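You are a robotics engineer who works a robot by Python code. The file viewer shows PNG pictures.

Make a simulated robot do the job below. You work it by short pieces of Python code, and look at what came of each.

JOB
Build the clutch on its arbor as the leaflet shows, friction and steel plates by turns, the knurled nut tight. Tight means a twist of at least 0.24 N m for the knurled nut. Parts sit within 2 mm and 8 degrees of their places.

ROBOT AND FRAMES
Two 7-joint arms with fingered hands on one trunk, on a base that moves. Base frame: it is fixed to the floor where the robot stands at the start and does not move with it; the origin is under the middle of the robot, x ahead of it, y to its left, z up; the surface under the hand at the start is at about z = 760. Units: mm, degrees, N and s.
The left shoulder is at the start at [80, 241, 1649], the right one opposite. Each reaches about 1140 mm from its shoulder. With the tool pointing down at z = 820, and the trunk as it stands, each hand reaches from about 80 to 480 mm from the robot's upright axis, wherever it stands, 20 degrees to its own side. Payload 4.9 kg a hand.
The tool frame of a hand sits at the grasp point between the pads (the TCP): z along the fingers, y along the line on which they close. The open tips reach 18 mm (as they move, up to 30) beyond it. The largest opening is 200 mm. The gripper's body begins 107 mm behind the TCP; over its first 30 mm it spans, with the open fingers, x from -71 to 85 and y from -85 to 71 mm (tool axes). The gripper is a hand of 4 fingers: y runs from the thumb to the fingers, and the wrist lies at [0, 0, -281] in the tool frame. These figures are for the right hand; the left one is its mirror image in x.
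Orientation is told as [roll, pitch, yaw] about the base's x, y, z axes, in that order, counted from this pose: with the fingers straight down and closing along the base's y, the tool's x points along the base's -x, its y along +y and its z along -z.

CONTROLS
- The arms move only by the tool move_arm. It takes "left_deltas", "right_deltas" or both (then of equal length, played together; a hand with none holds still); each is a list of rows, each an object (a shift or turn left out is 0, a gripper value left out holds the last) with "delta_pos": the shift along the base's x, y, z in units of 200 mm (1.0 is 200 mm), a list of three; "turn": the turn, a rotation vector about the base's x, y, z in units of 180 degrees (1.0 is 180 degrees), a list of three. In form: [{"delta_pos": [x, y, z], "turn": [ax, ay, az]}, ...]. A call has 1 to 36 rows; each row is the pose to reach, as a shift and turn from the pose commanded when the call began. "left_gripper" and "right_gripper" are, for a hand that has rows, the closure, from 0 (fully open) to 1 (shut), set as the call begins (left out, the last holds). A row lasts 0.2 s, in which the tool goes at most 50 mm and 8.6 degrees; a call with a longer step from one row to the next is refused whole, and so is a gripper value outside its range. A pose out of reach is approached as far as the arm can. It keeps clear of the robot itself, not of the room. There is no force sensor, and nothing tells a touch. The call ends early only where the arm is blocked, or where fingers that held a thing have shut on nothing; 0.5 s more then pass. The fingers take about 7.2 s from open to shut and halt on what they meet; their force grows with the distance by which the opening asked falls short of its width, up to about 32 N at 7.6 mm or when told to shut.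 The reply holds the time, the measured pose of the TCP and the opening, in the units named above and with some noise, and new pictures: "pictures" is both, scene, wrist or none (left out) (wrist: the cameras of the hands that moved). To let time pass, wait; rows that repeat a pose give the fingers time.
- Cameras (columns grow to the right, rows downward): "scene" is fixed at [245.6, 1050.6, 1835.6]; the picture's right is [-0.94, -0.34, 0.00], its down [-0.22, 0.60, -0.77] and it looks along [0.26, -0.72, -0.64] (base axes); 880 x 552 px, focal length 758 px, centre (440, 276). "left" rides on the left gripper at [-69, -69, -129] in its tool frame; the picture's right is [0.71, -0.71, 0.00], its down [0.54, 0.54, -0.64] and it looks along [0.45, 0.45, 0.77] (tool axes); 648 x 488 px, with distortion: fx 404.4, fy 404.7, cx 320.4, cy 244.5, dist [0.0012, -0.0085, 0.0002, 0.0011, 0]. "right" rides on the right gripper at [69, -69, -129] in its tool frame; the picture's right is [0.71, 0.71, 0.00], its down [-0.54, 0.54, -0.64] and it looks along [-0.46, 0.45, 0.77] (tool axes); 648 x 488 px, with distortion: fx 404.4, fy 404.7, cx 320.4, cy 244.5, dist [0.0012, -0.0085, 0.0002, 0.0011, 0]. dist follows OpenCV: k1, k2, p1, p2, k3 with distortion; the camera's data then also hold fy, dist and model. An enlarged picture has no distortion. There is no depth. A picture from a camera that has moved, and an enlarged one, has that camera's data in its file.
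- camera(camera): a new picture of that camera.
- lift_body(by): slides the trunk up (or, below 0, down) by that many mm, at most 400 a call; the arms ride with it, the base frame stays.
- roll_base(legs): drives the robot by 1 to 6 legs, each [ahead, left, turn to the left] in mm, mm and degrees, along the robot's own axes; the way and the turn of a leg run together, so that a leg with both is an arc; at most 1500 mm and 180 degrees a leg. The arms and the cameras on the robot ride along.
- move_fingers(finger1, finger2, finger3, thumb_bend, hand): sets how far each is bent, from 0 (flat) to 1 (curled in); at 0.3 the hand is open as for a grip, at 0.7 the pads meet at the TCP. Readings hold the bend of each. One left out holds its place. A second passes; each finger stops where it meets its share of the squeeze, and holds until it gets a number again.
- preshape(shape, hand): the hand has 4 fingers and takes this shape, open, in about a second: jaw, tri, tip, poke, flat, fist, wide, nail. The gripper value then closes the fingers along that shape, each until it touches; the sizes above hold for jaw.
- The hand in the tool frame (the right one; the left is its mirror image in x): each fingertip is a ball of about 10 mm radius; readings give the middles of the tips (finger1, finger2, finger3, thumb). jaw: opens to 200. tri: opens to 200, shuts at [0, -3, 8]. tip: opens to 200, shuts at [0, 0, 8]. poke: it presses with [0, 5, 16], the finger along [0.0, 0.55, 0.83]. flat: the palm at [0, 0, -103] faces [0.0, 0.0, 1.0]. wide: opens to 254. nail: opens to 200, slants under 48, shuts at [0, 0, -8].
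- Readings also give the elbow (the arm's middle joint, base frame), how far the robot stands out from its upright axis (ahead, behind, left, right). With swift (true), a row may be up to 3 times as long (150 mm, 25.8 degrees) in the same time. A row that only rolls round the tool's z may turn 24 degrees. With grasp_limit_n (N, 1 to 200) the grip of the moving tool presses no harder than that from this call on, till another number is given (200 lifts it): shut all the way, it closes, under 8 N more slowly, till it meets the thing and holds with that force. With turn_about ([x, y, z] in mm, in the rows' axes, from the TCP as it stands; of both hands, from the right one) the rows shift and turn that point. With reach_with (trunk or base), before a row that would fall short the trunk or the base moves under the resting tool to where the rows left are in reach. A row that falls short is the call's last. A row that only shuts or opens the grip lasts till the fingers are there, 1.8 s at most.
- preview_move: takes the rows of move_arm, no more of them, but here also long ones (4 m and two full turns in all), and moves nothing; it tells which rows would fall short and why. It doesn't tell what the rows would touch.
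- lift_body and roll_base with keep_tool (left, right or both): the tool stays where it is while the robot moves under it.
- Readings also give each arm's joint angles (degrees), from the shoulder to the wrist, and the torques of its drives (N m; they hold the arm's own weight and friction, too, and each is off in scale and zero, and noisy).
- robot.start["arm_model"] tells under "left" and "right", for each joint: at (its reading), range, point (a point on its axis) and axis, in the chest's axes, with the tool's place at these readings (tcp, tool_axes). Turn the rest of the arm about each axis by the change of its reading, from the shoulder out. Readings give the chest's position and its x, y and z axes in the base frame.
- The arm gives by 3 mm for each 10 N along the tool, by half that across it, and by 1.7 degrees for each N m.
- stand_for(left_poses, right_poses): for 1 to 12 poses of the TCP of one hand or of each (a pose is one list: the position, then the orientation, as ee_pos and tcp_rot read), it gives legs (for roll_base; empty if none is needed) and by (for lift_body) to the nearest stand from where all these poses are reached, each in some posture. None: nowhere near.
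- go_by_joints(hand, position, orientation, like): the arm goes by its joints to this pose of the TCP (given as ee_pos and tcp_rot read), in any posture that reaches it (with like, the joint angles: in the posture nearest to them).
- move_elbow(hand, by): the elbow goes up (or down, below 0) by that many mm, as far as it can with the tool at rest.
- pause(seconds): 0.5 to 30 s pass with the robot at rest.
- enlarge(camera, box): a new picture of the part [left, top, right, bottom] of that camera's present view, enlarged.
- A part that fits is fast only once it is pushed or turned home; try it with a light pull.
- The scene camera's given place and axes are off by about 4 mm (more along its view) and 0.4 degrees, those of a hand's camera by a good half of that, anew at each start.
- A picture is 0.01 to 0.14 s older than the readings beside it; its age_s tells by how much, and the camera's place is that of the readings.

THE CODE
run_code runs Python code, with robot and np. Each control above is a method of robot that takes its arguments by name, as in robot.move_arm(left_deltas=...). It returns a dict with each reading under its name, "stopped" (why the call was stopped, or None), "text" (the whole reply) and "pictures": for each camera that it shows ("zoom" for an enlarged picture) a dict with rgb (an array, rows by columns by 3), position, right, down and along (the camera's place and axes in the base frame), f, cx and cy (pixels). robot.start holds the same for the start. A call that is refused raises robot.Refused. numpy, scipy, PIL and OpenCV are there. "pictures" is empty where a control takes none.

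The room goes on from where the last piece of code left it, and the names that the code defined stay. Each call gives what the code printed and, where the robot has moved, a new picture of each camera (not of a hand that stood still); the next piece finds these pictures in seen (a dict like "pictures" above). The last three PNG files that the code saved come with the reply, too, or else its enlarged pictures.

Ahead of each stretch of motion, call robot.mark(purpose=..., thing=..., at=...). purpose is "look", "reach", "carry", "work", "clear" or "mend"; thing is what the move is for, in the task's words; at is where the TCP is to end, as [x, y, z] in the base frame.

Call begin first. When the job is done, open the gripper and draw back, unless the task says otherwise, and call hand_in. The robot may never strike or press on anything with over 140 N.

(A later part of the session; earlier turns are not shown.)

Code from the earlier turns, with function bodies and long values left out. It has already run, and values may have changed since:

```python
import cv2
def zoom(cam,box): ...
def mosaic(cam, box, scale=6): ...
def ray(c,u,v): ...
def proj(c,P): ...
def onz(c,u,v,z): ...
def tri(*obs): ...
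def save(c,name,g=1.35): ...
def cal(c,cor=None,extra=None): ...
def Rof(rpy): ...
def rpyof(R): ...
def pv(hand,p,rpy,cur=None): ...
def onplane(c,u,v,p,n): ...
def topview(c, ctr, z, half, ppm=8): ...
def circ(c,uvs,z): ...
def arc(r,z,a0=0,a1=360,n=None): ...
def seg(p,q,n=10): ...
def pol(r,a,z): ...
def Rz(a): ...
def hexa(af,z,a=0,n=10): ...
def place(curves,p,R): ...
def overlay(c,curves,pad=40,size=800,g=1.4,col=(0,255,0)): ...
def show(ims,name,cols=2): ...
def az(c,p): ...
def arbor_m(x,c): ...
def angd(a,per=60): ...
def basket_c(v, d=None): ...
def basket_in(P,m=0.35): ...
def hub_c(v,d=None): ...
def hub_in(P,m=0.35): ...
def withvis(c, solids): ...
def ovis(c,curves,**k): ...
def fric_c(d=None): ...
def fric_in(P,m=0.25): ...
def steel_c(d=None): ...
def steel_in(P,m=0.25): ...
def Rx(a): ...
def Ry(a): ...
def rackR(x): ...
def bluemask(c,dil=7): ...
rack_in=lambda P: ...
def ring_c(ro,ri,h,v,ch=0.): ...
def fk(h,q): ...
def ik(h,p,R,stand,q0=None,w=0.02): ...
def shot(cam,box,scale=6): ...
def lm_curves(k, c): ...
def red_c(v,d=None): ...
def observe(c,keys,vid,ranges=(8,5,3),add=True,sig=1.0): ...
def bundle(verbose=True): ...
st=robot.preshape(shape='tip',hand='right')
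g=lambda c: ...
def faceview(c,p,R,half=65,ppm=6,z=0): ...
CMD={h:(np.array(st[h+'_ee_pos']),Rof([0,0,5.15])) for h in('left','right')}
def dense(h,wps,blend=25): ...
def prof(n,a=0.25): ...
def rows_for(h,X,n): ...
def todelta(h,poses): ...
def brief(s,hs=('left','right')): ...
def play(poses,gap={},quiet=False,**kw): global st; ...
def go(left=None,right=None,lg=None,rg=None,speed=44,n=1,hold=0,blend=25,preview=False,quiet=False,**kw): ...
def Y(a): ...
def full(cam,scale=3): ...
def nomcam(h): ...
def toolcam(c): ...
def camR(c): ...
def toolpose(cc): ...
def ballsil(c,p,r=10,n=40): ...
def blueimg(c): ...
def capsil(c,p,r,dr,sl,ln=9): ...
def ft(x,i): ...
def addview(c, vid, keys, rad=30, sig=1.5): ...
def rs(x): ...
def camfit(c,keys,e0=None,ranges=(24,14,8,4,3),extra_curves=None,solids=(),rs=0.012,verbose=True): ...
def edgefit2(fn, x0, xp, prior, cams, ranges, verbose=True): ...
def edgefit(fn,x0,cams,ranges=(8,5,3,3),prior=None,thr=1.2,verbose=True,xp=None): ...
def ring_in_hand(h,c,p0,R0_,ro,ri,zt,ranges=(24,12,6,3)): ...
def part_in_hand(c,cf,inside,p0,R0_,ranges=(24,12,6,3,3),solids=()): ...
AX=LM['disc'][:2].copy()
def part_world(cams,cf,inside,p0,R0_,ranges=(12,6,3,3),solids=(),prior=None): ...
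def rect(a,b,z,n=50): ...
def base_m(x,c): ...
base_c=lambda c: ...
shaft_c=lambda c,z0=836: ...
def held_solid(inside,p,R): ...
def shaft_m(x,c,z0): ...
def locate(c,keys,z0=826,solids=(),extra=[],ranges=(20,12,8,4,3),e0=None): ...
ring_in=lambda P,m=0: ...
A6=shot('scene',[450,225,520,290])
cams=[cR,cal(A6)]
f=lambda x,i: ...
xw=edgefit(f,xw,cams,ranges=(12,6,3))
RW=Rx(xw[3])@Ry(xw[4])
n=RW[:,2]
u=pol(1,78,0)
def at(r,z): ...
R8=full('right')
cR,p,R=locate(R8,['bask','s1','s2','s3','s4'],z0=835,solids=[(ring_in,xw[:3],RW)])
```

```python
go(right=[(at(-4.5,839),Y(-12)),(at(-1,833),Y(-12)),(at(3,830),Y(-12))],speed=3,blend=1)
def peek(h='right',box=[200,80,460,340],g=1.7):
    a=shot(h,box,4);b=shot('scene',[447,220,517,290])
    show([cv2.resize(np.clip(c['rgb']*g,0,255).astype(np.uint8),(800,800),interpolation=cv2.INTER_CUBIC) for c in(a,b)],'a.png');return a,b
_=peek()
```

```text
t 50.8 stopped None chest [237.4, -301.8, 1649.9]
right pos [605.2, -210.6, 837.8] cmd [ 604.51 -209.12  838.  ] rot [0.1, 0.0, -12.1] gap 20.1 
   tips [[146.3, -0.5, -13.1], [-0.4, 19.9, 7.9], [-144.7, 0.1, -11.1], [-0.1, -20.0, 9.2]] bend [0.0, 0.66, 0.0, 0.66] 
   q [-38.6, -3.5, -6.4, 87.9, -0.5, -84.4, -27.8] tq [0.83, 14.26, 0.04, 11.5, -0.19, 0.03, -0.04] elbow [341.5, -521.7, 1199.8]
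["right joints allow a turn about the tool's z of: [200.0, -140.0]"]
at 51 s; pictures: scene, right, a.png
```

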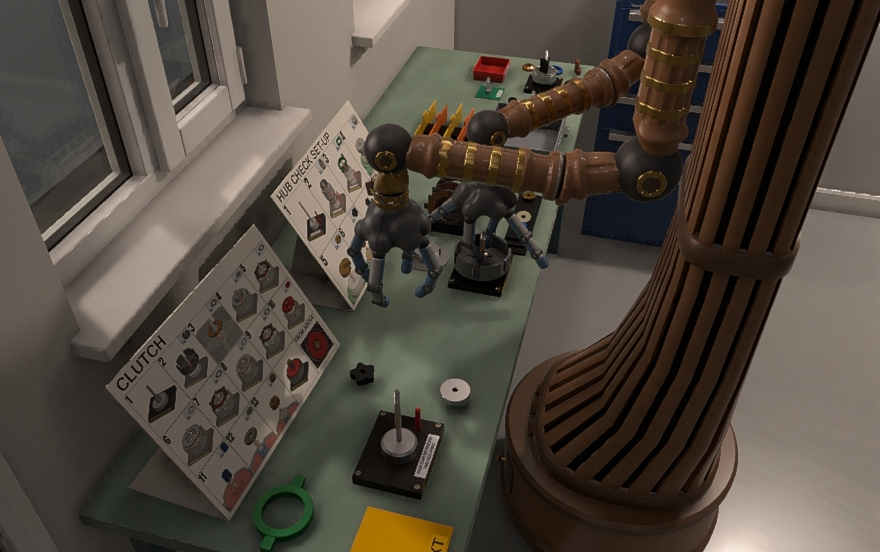

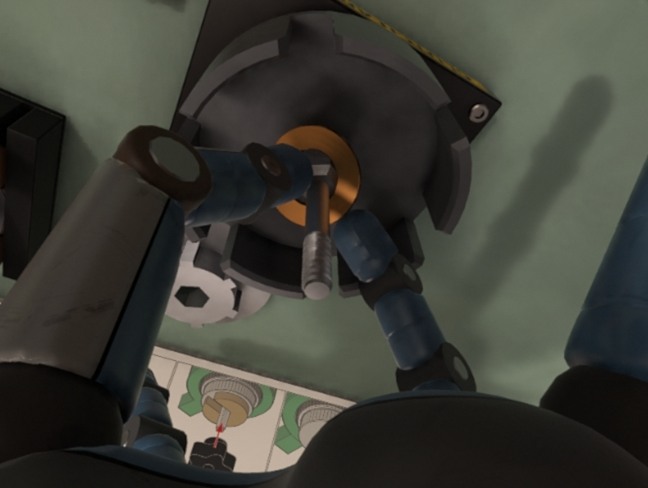

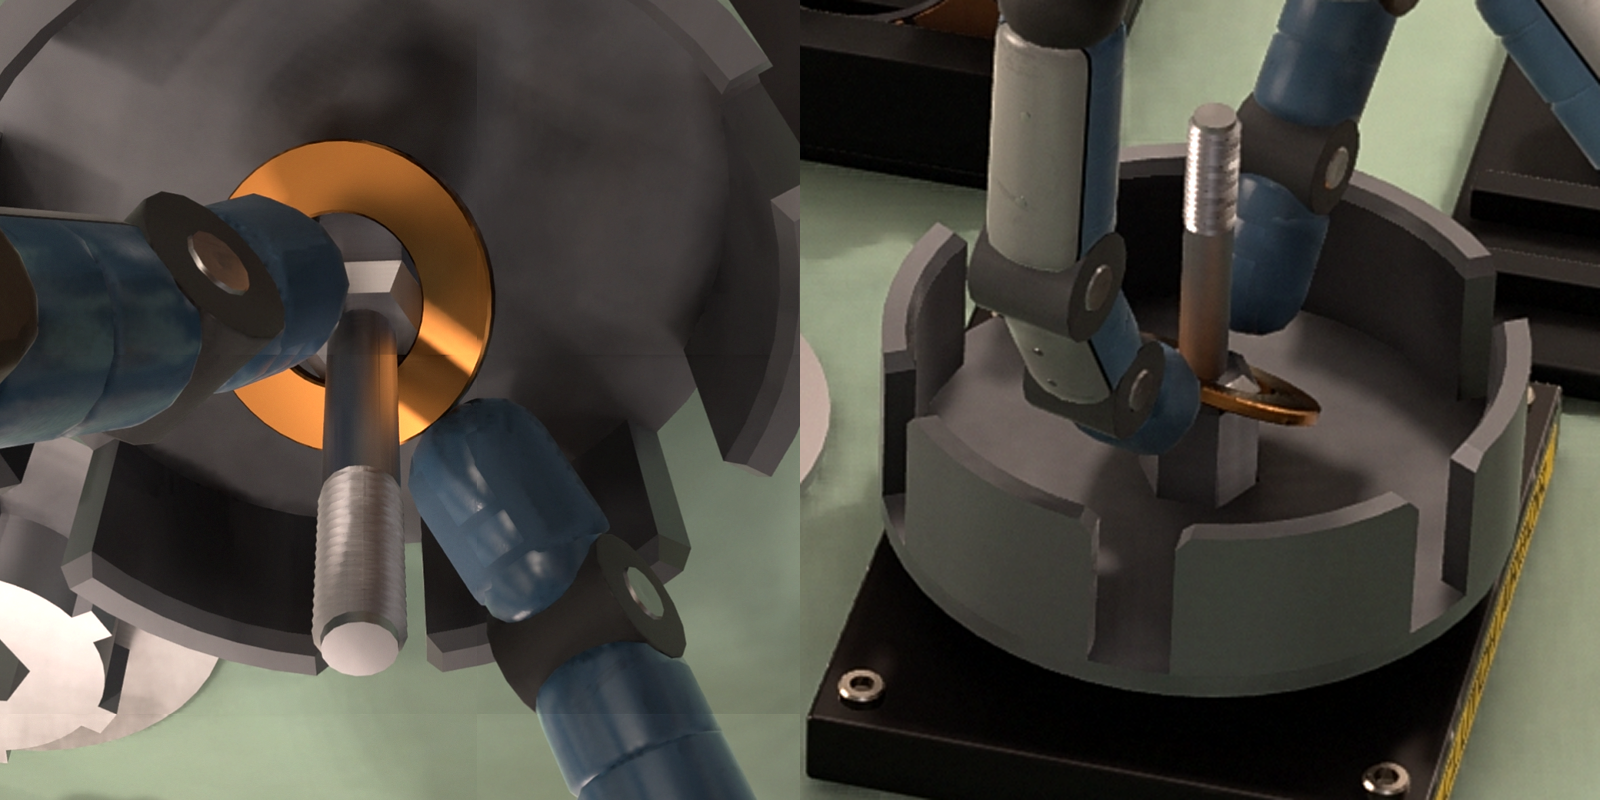

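```python
def washer_state(x0):
    global cR,p,R
    R8=full('right');A6=shot('scene',[447,220,517,290])
    cR,p,R=locate(R8,['bask','s1','s2','s3','s4'],z0=835,solids=[(ring_in,x0[:3],Rx(x0[3])@Ry(x0[4]))])
    print('tips',(np.array(st['right_fingertips'])@R.T+p-[*AX,0])[[1,3]]@Rz(78))
    cams=[dict(cR,mask=bluemask(cR,15)),cal(A6)]
    ff=lambda x,i:place([arc(r,1.5,0,360,90) for r in(21.8,12.2)] if i==0 else [arc(22,z,130,200,30) for z in(1.4,-1.4)],x[:3],Rx(x[3])@Ry(x[4]))
    x=edgefit(ff,x0,cams[:1],ranges=(30,20,12,6));x=edgefit(ff,x,cams,ranges=(8,5,3));Rm=Rx(x[3])@Ry(x[4]);n=Rm[:,2]
    print((x[:3]-[*AX,0])@Rz(78),'tilt',np.degrees(np.arccos(n[2])),'high side az',np.degrees(np.arctan2(-n[1],-n[0])))
    q=place([arc(22,1.5)],x[:3],Rm)[0];tp=np.array(st['right_fingertips'])[1]@R.T+p;d=np.linalg.norm(q-tp,axis=1);print('dist',d.min(),(q[d.argmin()]-[*AX,0])@Rz(78))
    show([overlay(c,ff(x,0),size=600,pad=80,g=1.7) for i,c in enumerate(cams)],'a.png');return x
xw=washer_state(np.array([AX[0],AX[1]-4,817,27,-10]))
```

```text
fit [-0.02 -0.01 -0.02  0.09 -0.75 -0.33] n [830] med 0.73
right at [ 604.5  -209.77  837.97] [ -0.09  -0.01 -12.14] err [-0.01 -0.65 -0.03]
tips [[ 22.25  -0.58 830.04]
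 [-17.65  -0.18 828.81]]
fit [ 603.93 -215.5   813.79   28.19  -10.11] n [125] med 0.64
fit [ 602.99 -215.86  815.75   30.21   -7.29] n [117, 56] med 0.51
[ -3.91   0.08 815.75] tilt 30.995956739603375 high side az 75.74059855856657
dist 8.258454995653267 [ 14.17  -0.2  828.37]
at 51 s; pictures: a.png
```

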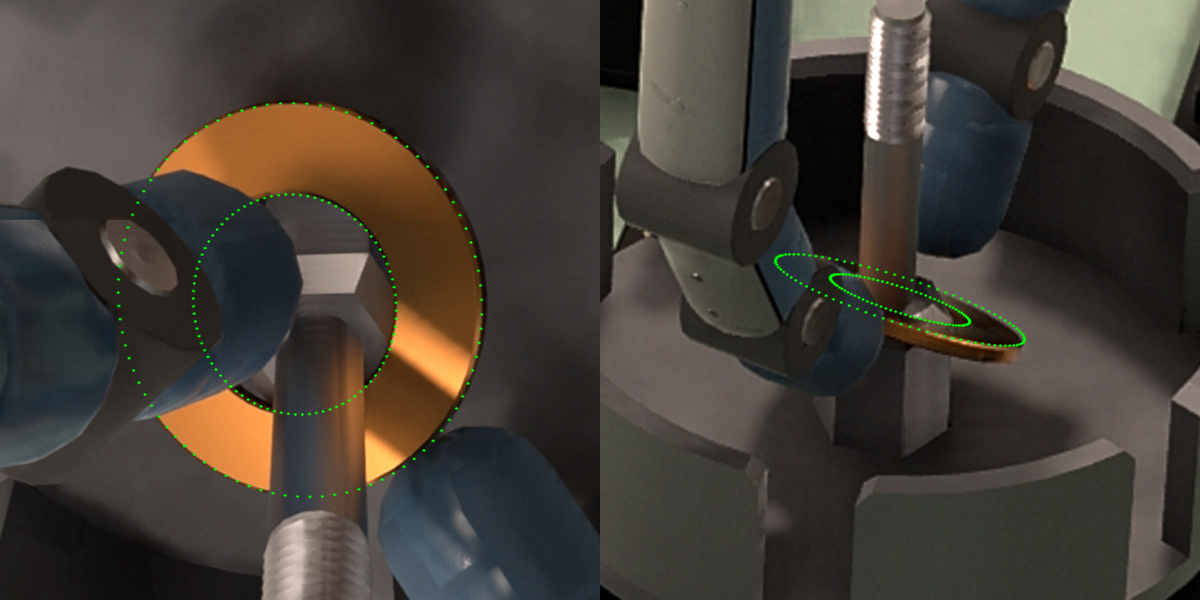

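```python
go(right=[(at(4,838),Y(-12)),(at(-1,843),Y(-12)),(at(-5,842),Y(-12)),(at(-5,833),Y(-12))],speed=6,blend=1.5)
xw=washer_state(np.array([AX[0]-1,AX[1]-6,822,5,-2]));_=peek()
```

```text
t 52.4 stopped None chest [237.3, -301.8, 1650.0]
right pos [603.1, -216.3, 841.2] cmd [ 602.85 -216.94  841.  ] rot [0.1, 0.0, -12.1] gap 18.9 
   tips [[146.3, -0.5, -13.1], [0.9, 20.7, 9.0], [-144.7, 0.1, -11.1], [-0.1, -20.0, 9.2]] bend [0.0, 0.65, 0.0, 0.66] 
   q [-38.3, -4.4, -6.2, 89.4, -0.5, -84.9, -28.2] tq [0.58, 11.58, -0.43, 10.68, -0.19, -0.38, 0.01] elbow [336.7, -527.1, 1197.6]
["right joints allow a turn about the tool's z of: [200.0, -140.0]"]
fit [ 0.01  0.   -0.03  0.77 -0.65 -0.9 ] n [829] med 0.72
right at [ 603.01 -216.04  841.71] [  0.03   0.03 -12.11] err [0.17 0.9  0.71]
tips [[ 16.63   0.89 832.72]
 [-24.07  -0.03 832.49]]
fit [ 599.14 -217.44  821.19   -0.27   -7.43] n [120] med 0.89
fit [ 598.97 -217.7   821.72    1.51   -6.19] n [114, 56] med 0.65
[ -6.55   3.63 821.72] tilt 6.374838149753042 high side az 13.624741869209075
dist 8.283843896021352 [ 15.03   0.12 824.63]
at 52 s; pictures: scene, right, a.png
```

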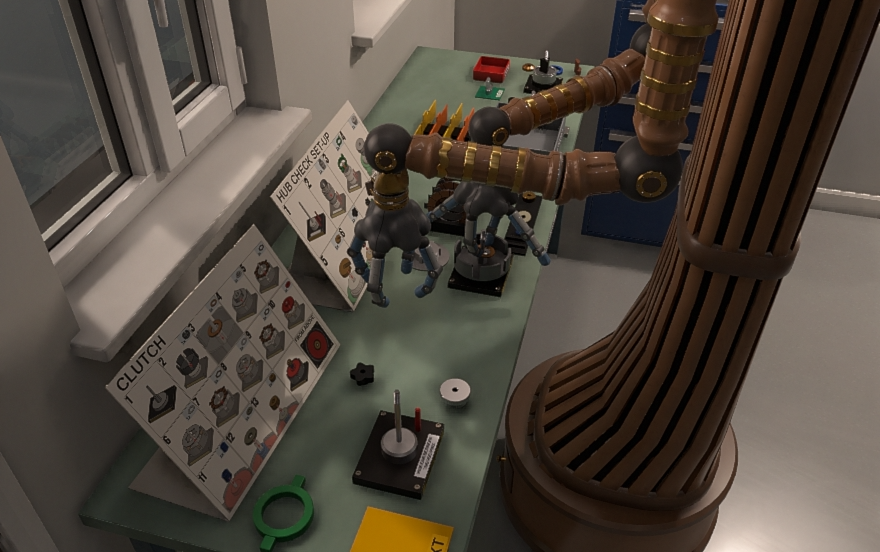

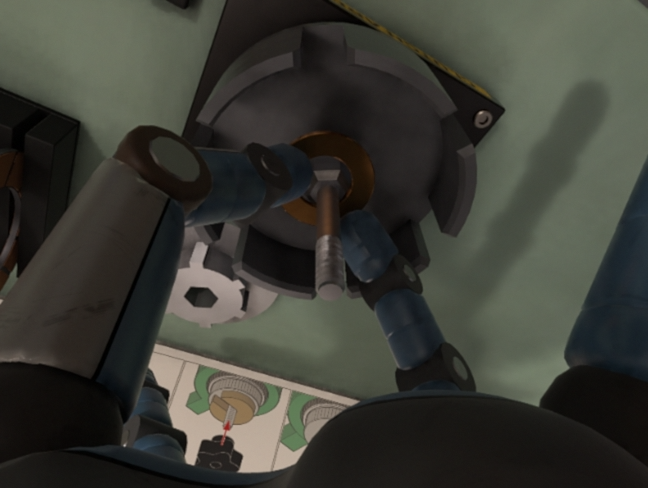

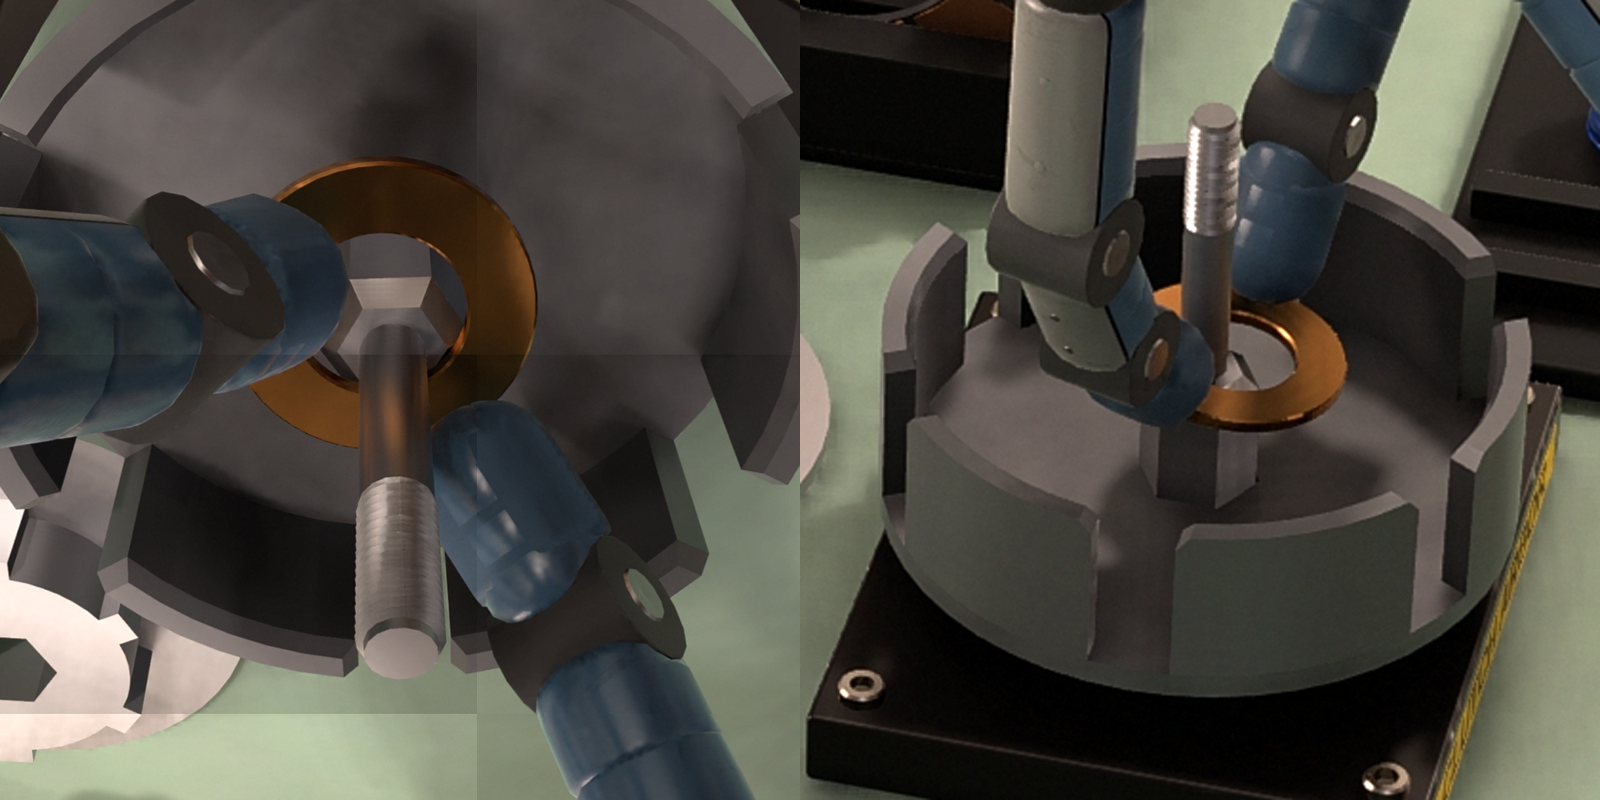

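```python
p0=CMD['right'][0];d=np.array([4.9,5.65,0])
go(right=[(p0+d*.33-[0,0,1],Y(-12)),(p0+d-[0,0,5.5],Y(-12))],speed=2,blend=1)
_=peek()
```

```text
t 54.1 stopped None chest [237.0, -301.8, 1649.9]
right pos [607.0, -210.2, 836.0] cmd [ 607.75 -211.29  835.5 ] rot [0.2, 0.0, -12.1] gap 21.8 
   tips [[130.3, -0.6, -0.6], [1.0, 14.4, 5.2], [-132.7, 0.5, -2.6], [-0.8, -15.3, 4.3]] bend [0.16, 0.7, 0.14, 0.66] 
   q [-38.3, -3.3, -6.4, 87.6, -0.4, -84.2, -28.1] tq [1.15, 11.98, 0.61, 10.38, -0.57, -0.08, -0.02] elbow [340.8, -523.4, 1200.4]
["right joints allow a turn about the tool's z of: [200.0, -140.0]"]
at 54 s; pictures: scene, right, a.png
```

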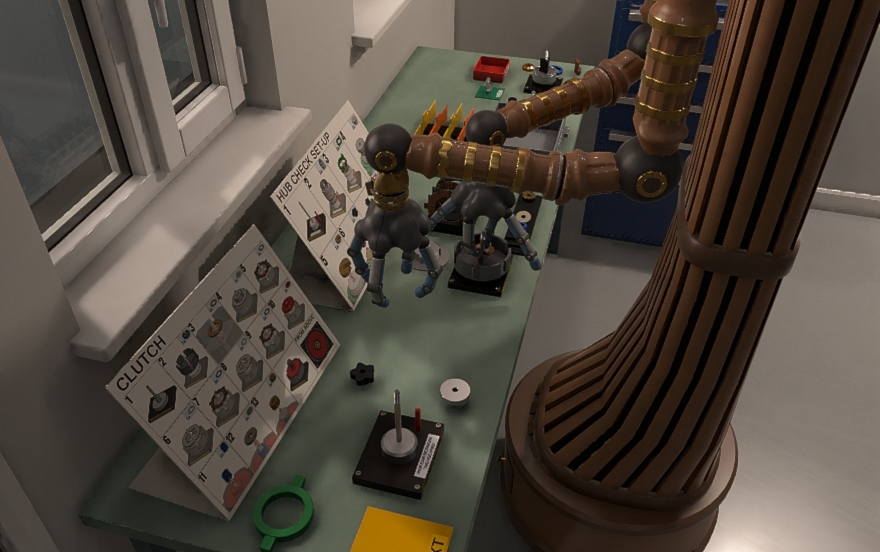

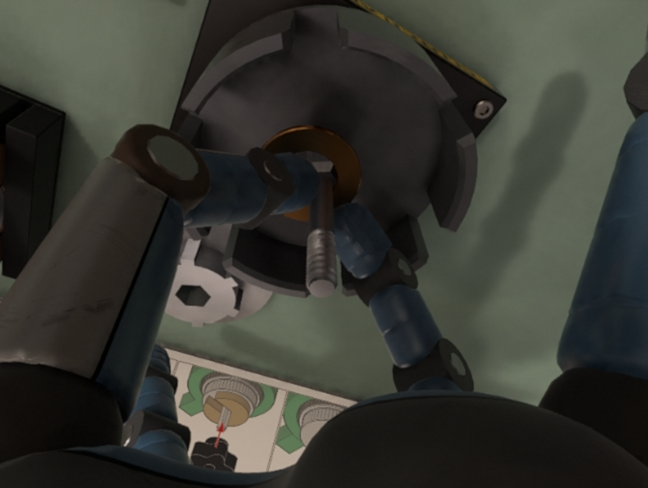

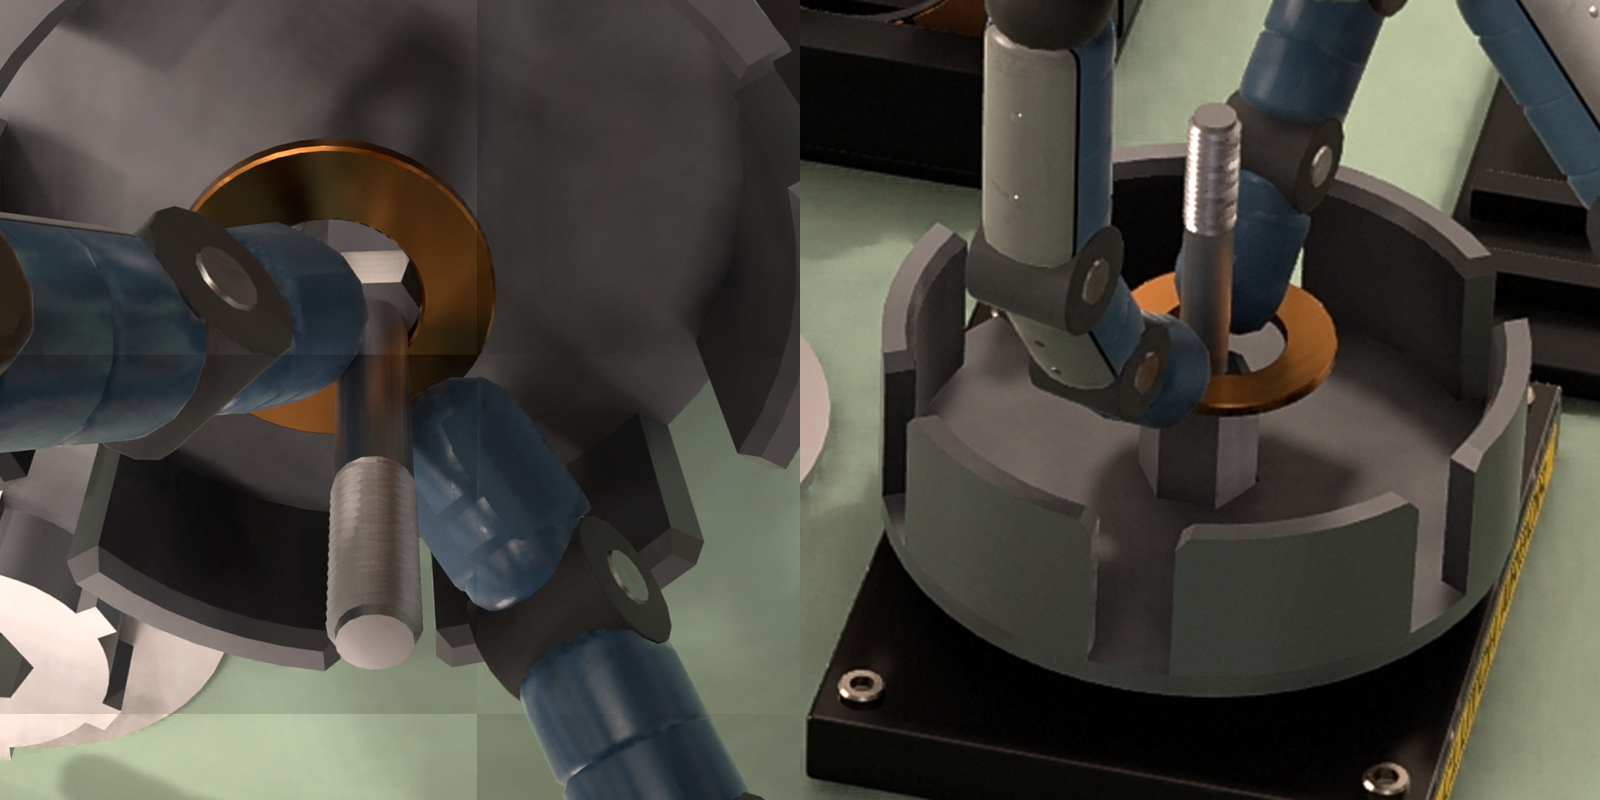

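```python
xw=washer_state(np.array([AX[0]-1,AX[1]-7,824,-10,2]))
```

```text
fit [-0.02 -0.02 -0.02  0.09  0.75  0.13] n [793] med 0.74
right at [ 607.09 -209.83  837.09] [ -0.06   0.06 -12.17] err [-0.65  1.46  1.59]
tips [[ 17.24  -1.71 831.87]
 [-12.47  -3.43 832.8 ]]
fit [ 601.94 -220.14  822.68   -3.73   -0.44] n [117] med 0.82
fit [ 602.78 -219.44  820.76   -2.1    -1.54] n [109, 45] med 0.53
[ -7.46  -0.45 820.76] tilt 2.6041489973383567 high side az -53.85277421691688
dist 10.580351651171261 [ 14.51  -2.1  821.65]
at 54 s; pictures: a.png
```

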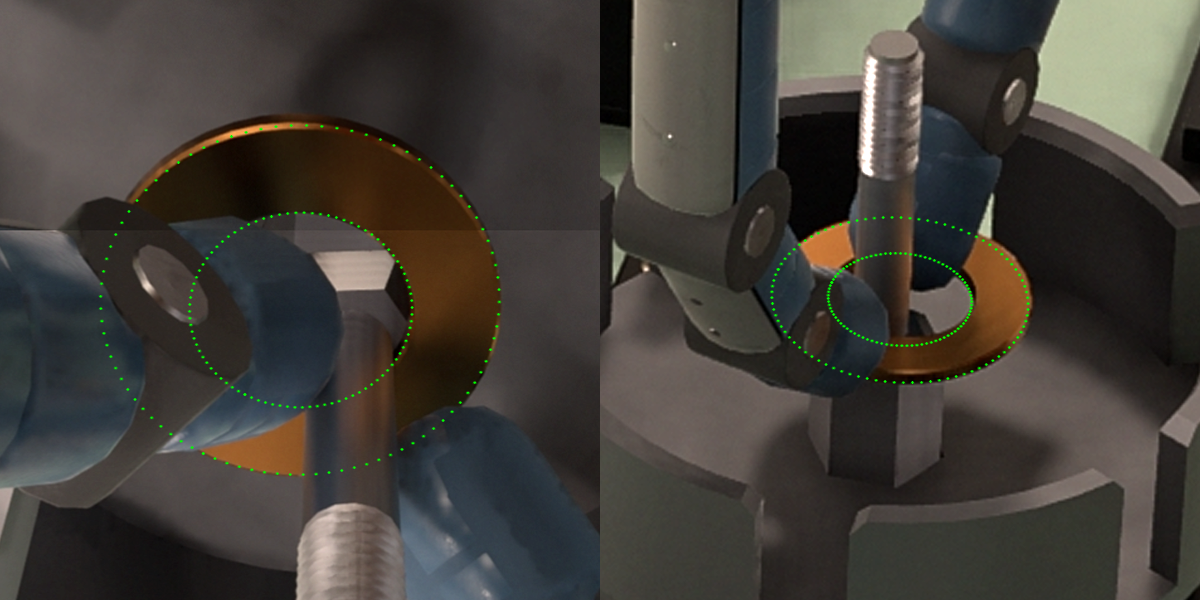

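```python
st=robot.move_fingers(thumb_bend=0.54,hand='right');brief(st,['right'])
xw=washer_state(np.array([AX[0]-1,AX[1]-7,826,-15,2]));_=peek()
```

```text
t 55.1 stopped None chest [237.2, -301.6, 1649.9]
right pos [607.2, -210.2, 835.5] cmd [ 607.75 -211.29  835.5 ] rot [0.2, 0.0, -12.1] gap 116.5 
   tips [[130.3, -0.6, -0.6], [1.0, 14.4, 5.2], [-133.2, -0.1, -2.4], [-0.7, -19.5, 2.8]] bend [0.16, 0.7, 0.13, 0.64] 
   q [-38.3, -3.3, -6.4, 87.5, -0.4, -84.1, -28.1] tq [1.46, 12.46, 0.2, 10.89, -0.54, -0.36, -0.02] elbow [340.8, -523.4, 1200.4]
fit [-0.02 -0.02 -0.02  0.03  0.61  0.06] n [790] med 0.74
right at [ 607.17 -209.89  836.53] [ -0.06   0.05 -12.19] err [-0.58  1.41  1.03]
tips [[ 17.2   -1.8  831.31]
 [-16.7   -3.39 833.75]]
fit [ 601.55 -220.2   826.46  -17.39    3.36] n [94] med 0.95
fit [ 602.54 -219.39  823.72  -16.37    0.3 ] n [79, 56] med 0.66
[ -7.46  -0.21 823.72] tilt 16.37302392716481 high side az -91.06165698037346
dist 12.539076855241479 [ 14.05  -2.01 819.18]
at 55 s; pictures: scene, right, a.png
```

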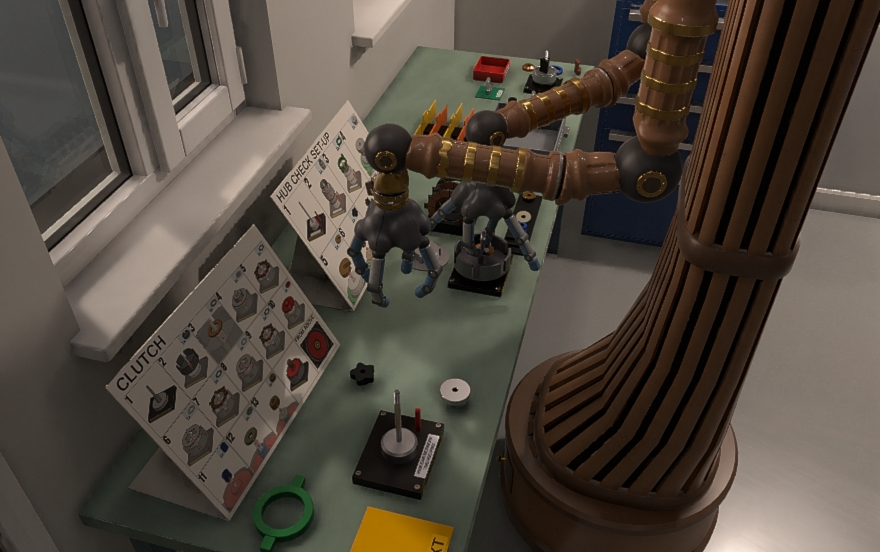

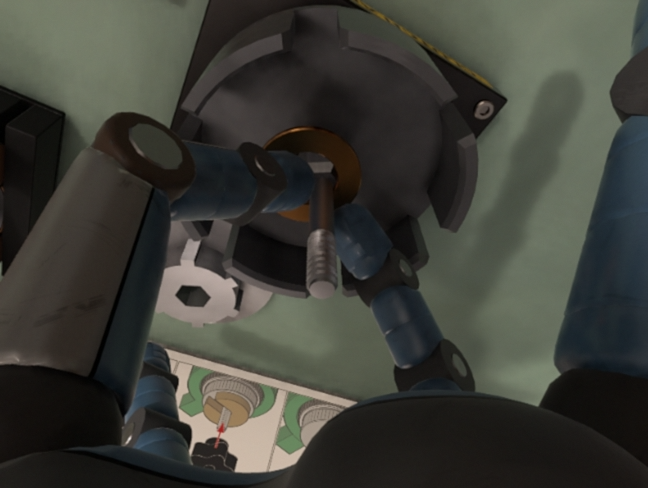

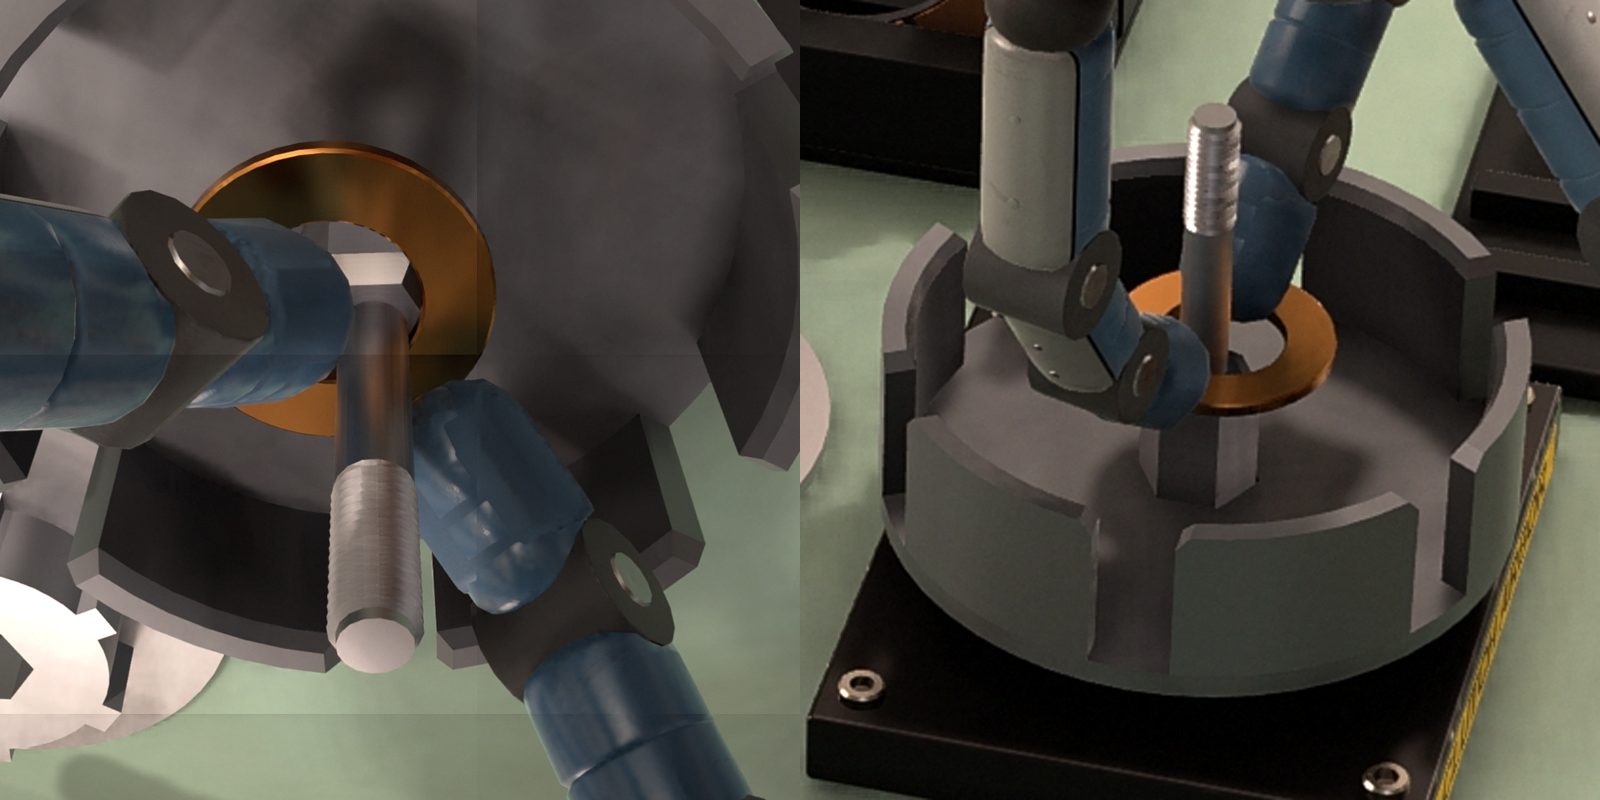

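```python
st=robot.move_fingers(thumb_bend=0.665,finger2=0.63,hand='right');brief(st,['right'])
_=peek()
```

```text
t 56.0 stopped None chest [237.3, -301.9, 1649.9]
right pos [607.4, -209.8, 836.0] cmd [ 607.75 -211.29  835.5 ] rot [0.0, 0.0, -12.1] gap 116.1 
   tips [[130.3, -0.6, -0.6], [0.7, 16.1, 4.5], [-133.2, -0.1, -2.4], [0.1, -16.5, 4.9]] bend [0.16, 0.69, 0.13, 0.65] 
   q [-38.3, -3.3, -6.4, 87.5, -0.4, -84.1, -28.1] tq [0.69, 13.89, 0.16, 11.36, -0.25, -0.01, 0.02] elbow [340.8, -523.4, 1200.4]
at 56 s; pictures: scene, a.png
```

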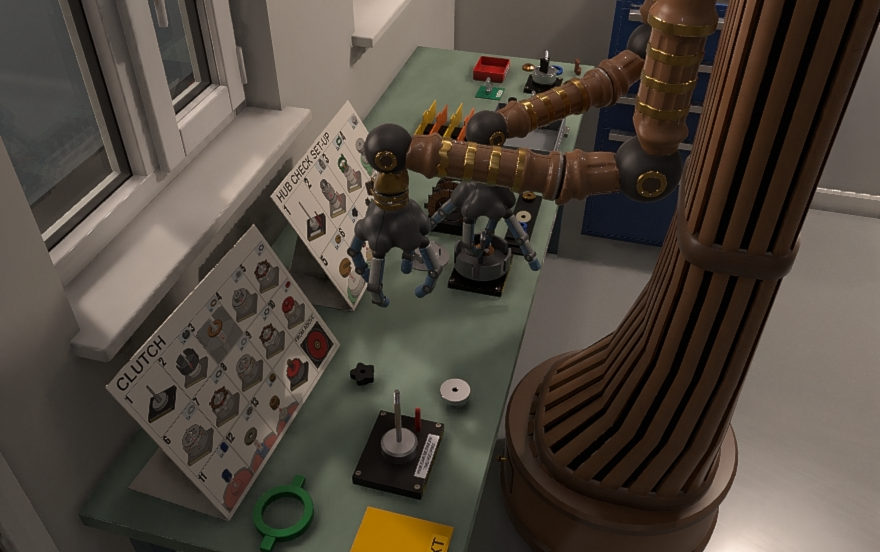

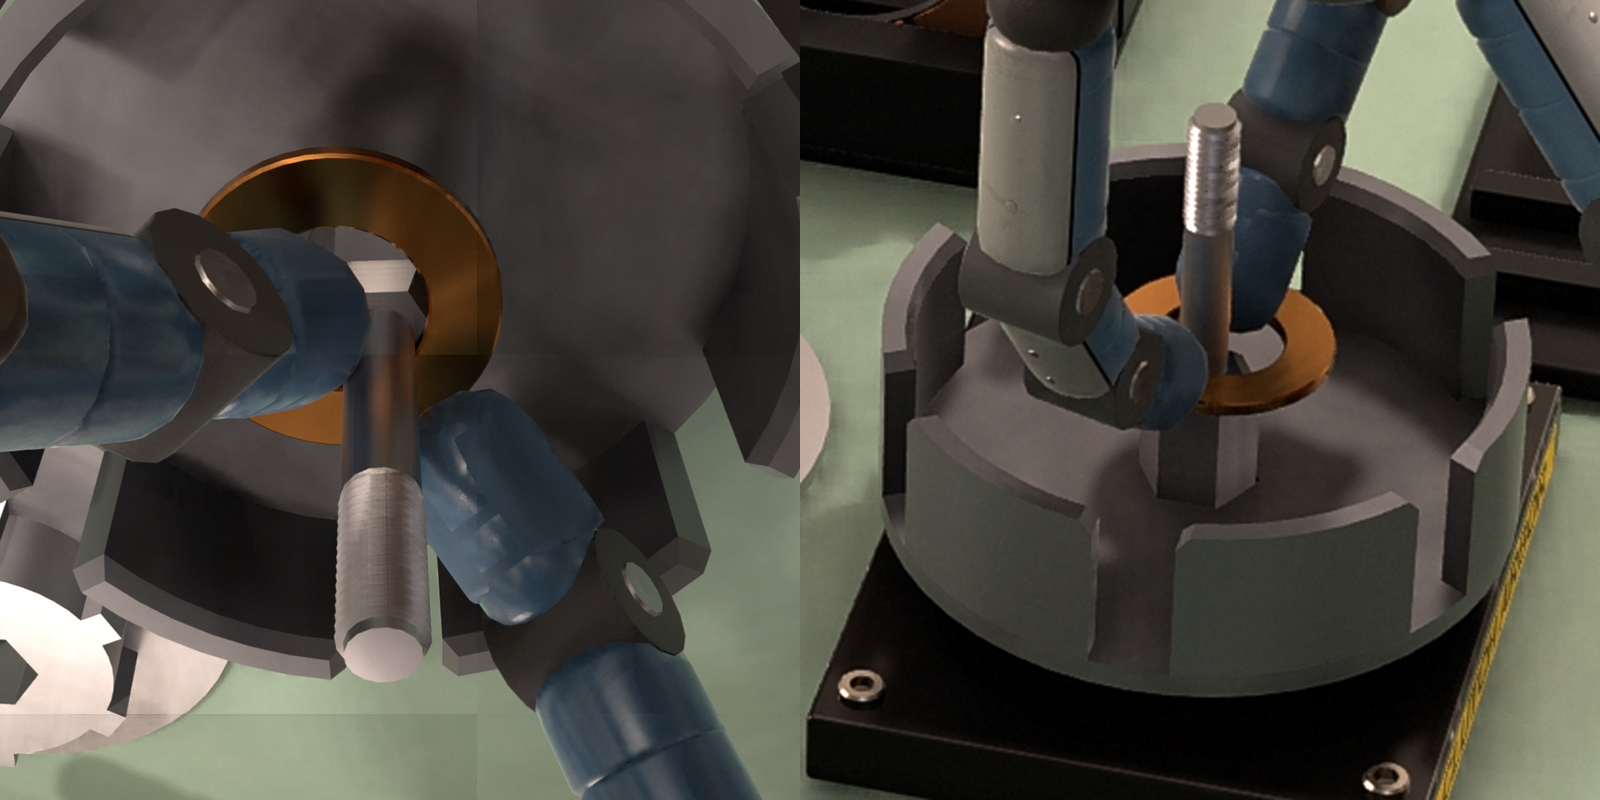

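```python
p0=CMD['right'][0]
go(right=[(p0+7*u,Y(-12))],speed=2.5)
_=peek()
```

```text
t 57.3 stopped None chest [237.4, -302.1, 1649.9]
right pos [608.6, -205.0, 835.4] cmd [ 609.2  -204.45  835.5 ] rot [0.0, 0.0, -12.1] gap 117.6 
   tips [[130.3, -0.6, -0.6], [1.6, 20.3, 3.6], [-133.2, -0.1, -2.4], [-0.6, -21.1, 8.8]] bend [0.16, 0.68, 0.13, 0.67] 
   q [-38.4, -2.6, -6.6, 86.7, -0.4, -84.1, -27.7] tq [-0.17, 16.23, -0.67, 11.63, 0.09, 0.44, 0.01] elbow [348.1, -516.8, 1201.2]
["right joints allow a turn about the tool's z of: [200.0, -140.0]"]
at 57 s; pictures: scene, right, a.png
```

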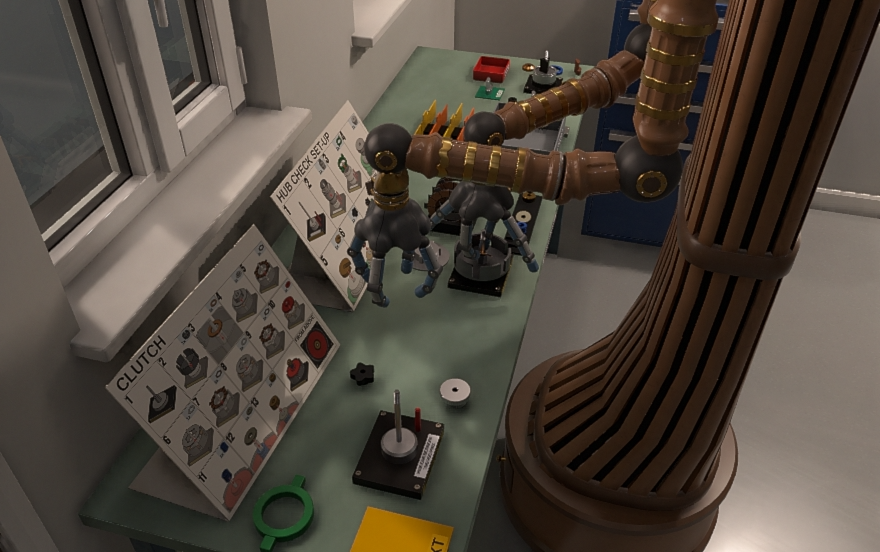

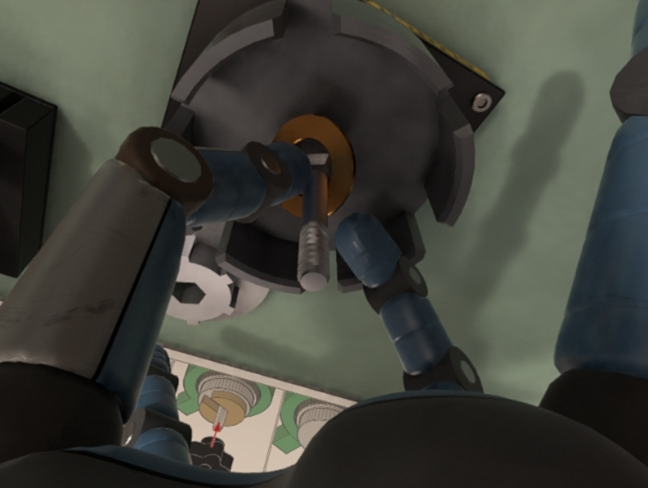

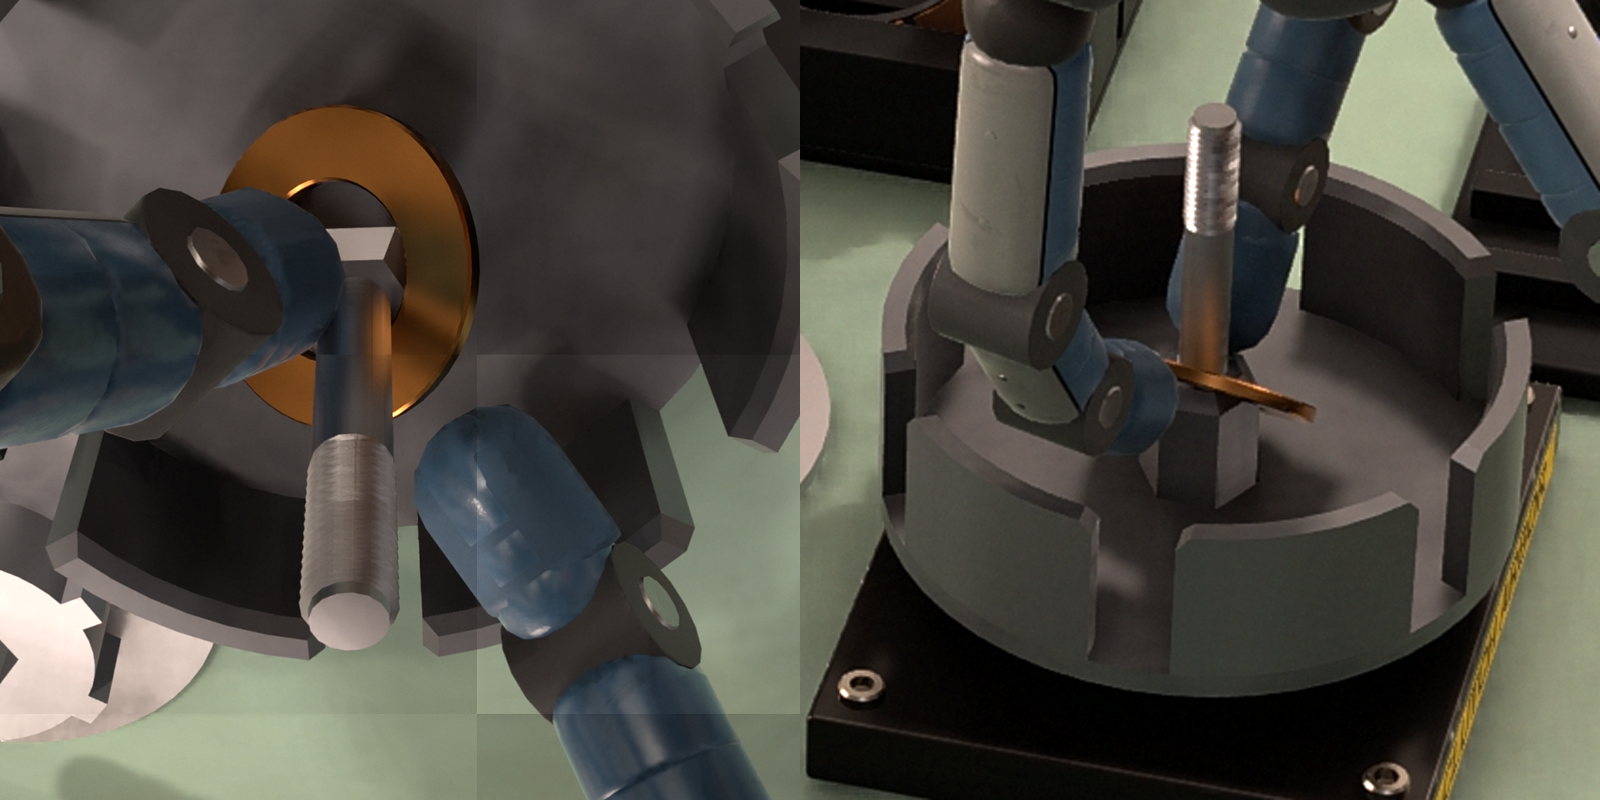

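```python
xw=washer_state(np.array([AX[0]-.5,AX[1]-3.5,814.5,40,-8]))
```

```text
fit [-0.02 -0.01 -0.04  0.46  0.28 -0.86] n [807] med 0.85
right at [ 609.12 -205.53  835.88] [ -0.23  -0.02 -12.05] err [-0.08 -1.09  0.38]
tips [[ 27.75  -2.19 832.19]
 [-13.67  -4.35 827.16]]
fit [ 603.55 -215.52  815.4    42.08   -2.93] n [133] med 1.09
fit [ 604.02 -215.33  814.47   41.7    -3.19] n [125, 56] med 0.41
[ -3.18  -0.82 814.47] tilt 41.79529935824946 high side az 85.21274341388943
dist 15.570980381686299 [ 12.32  -1.79 830.12]
at 57 s; pictures: a.png
```

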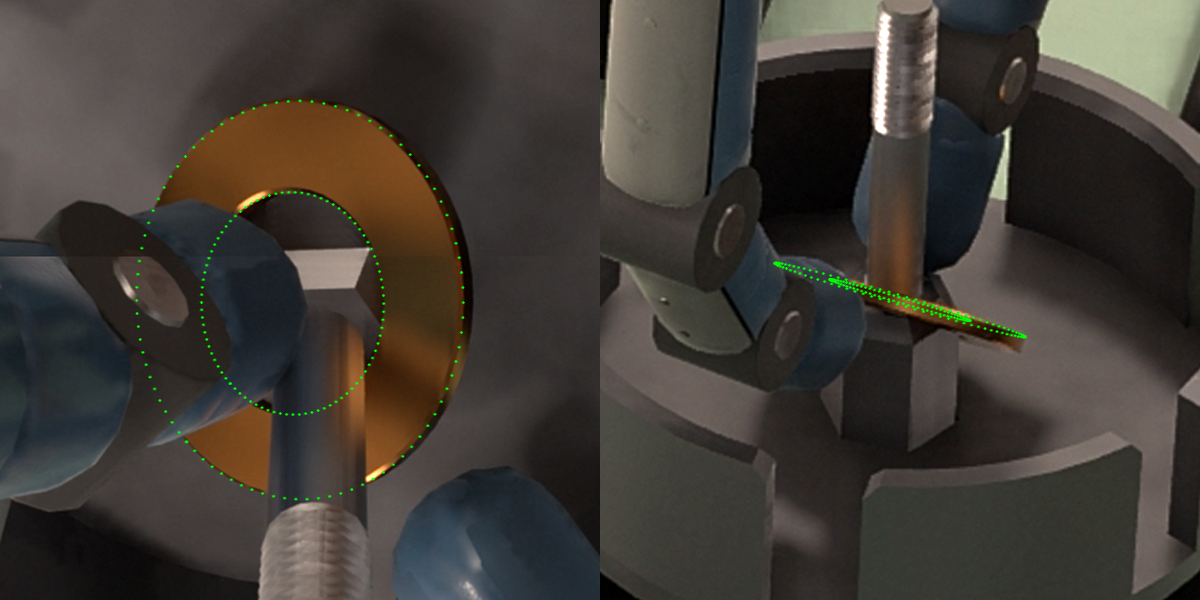

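```python
u=pol(1,88,0);Rp=Rof([10,0,-2])
def f2at(r,z,tip=(0,28.7,8)): return np.r_[AX,z]+r*u-Rp@np.array(tip)
go(right=[(CMD['right'][0]+[-1,-4,12],Y(-10)),(f2at(15.3,844),Rp)],rg=38,speed=20,blend=4,hold=1)
def tipsnow():
    global cR,p,R
    R8=full('right');cR,p,R=locate(R8,['bask','s1','s2','s3','s4'],z0=835,solids=[(ring_in,xw[:3],Rx(xw[3])@Ry(xw[4]))])
    print('tips',(np.array(st['right_fingertips'])@R.T+p-[*AX,0])[[1,3]]@Rz(88))
tipsnow();_=peek()
```

```text
t 58.9 stopped None chest [237.1, -302.4, 1649.9]
right pos [603.8, -227.7, 845.9] cmd [ 603.38 -226.4   846.89] rot [9.9, 0.0, -2.1] gap 38.9 
   tips [[144.5, 0.2, -11.0], [-0.7, 27.8, 8.5], [-146.0, -0.1, -13.8], [0.5, -29.3, 7.8]] bend [0.0, 0.62, 0.0, 0.62] 
   q [-35.9, -10.0, -2.6, 94.9, 6.6, -77.8, -45.3] tq [0.65, 11.86, -0.28, 12.01, -0.02, 0.2, 0.04] elbow [307.3, -561.0, 1204.8]
["right joints allow a turn about the tool's z of: [220.0, -130.0]"]
fit [-0.01 -0.01 -0.03 -0.07 -0.63 -0.06] n [804] med 0.6
right at [ 603.64 -228.38  846.63] [ 9.91  0.07 -2.15] err [ 0.26 -1.98 -0.27]
tips [[ 12.52  -1.1  843.04]
 [-43.84   0.26 833.9 ]]
at 59 s; pictures: scene, right, a.png
```

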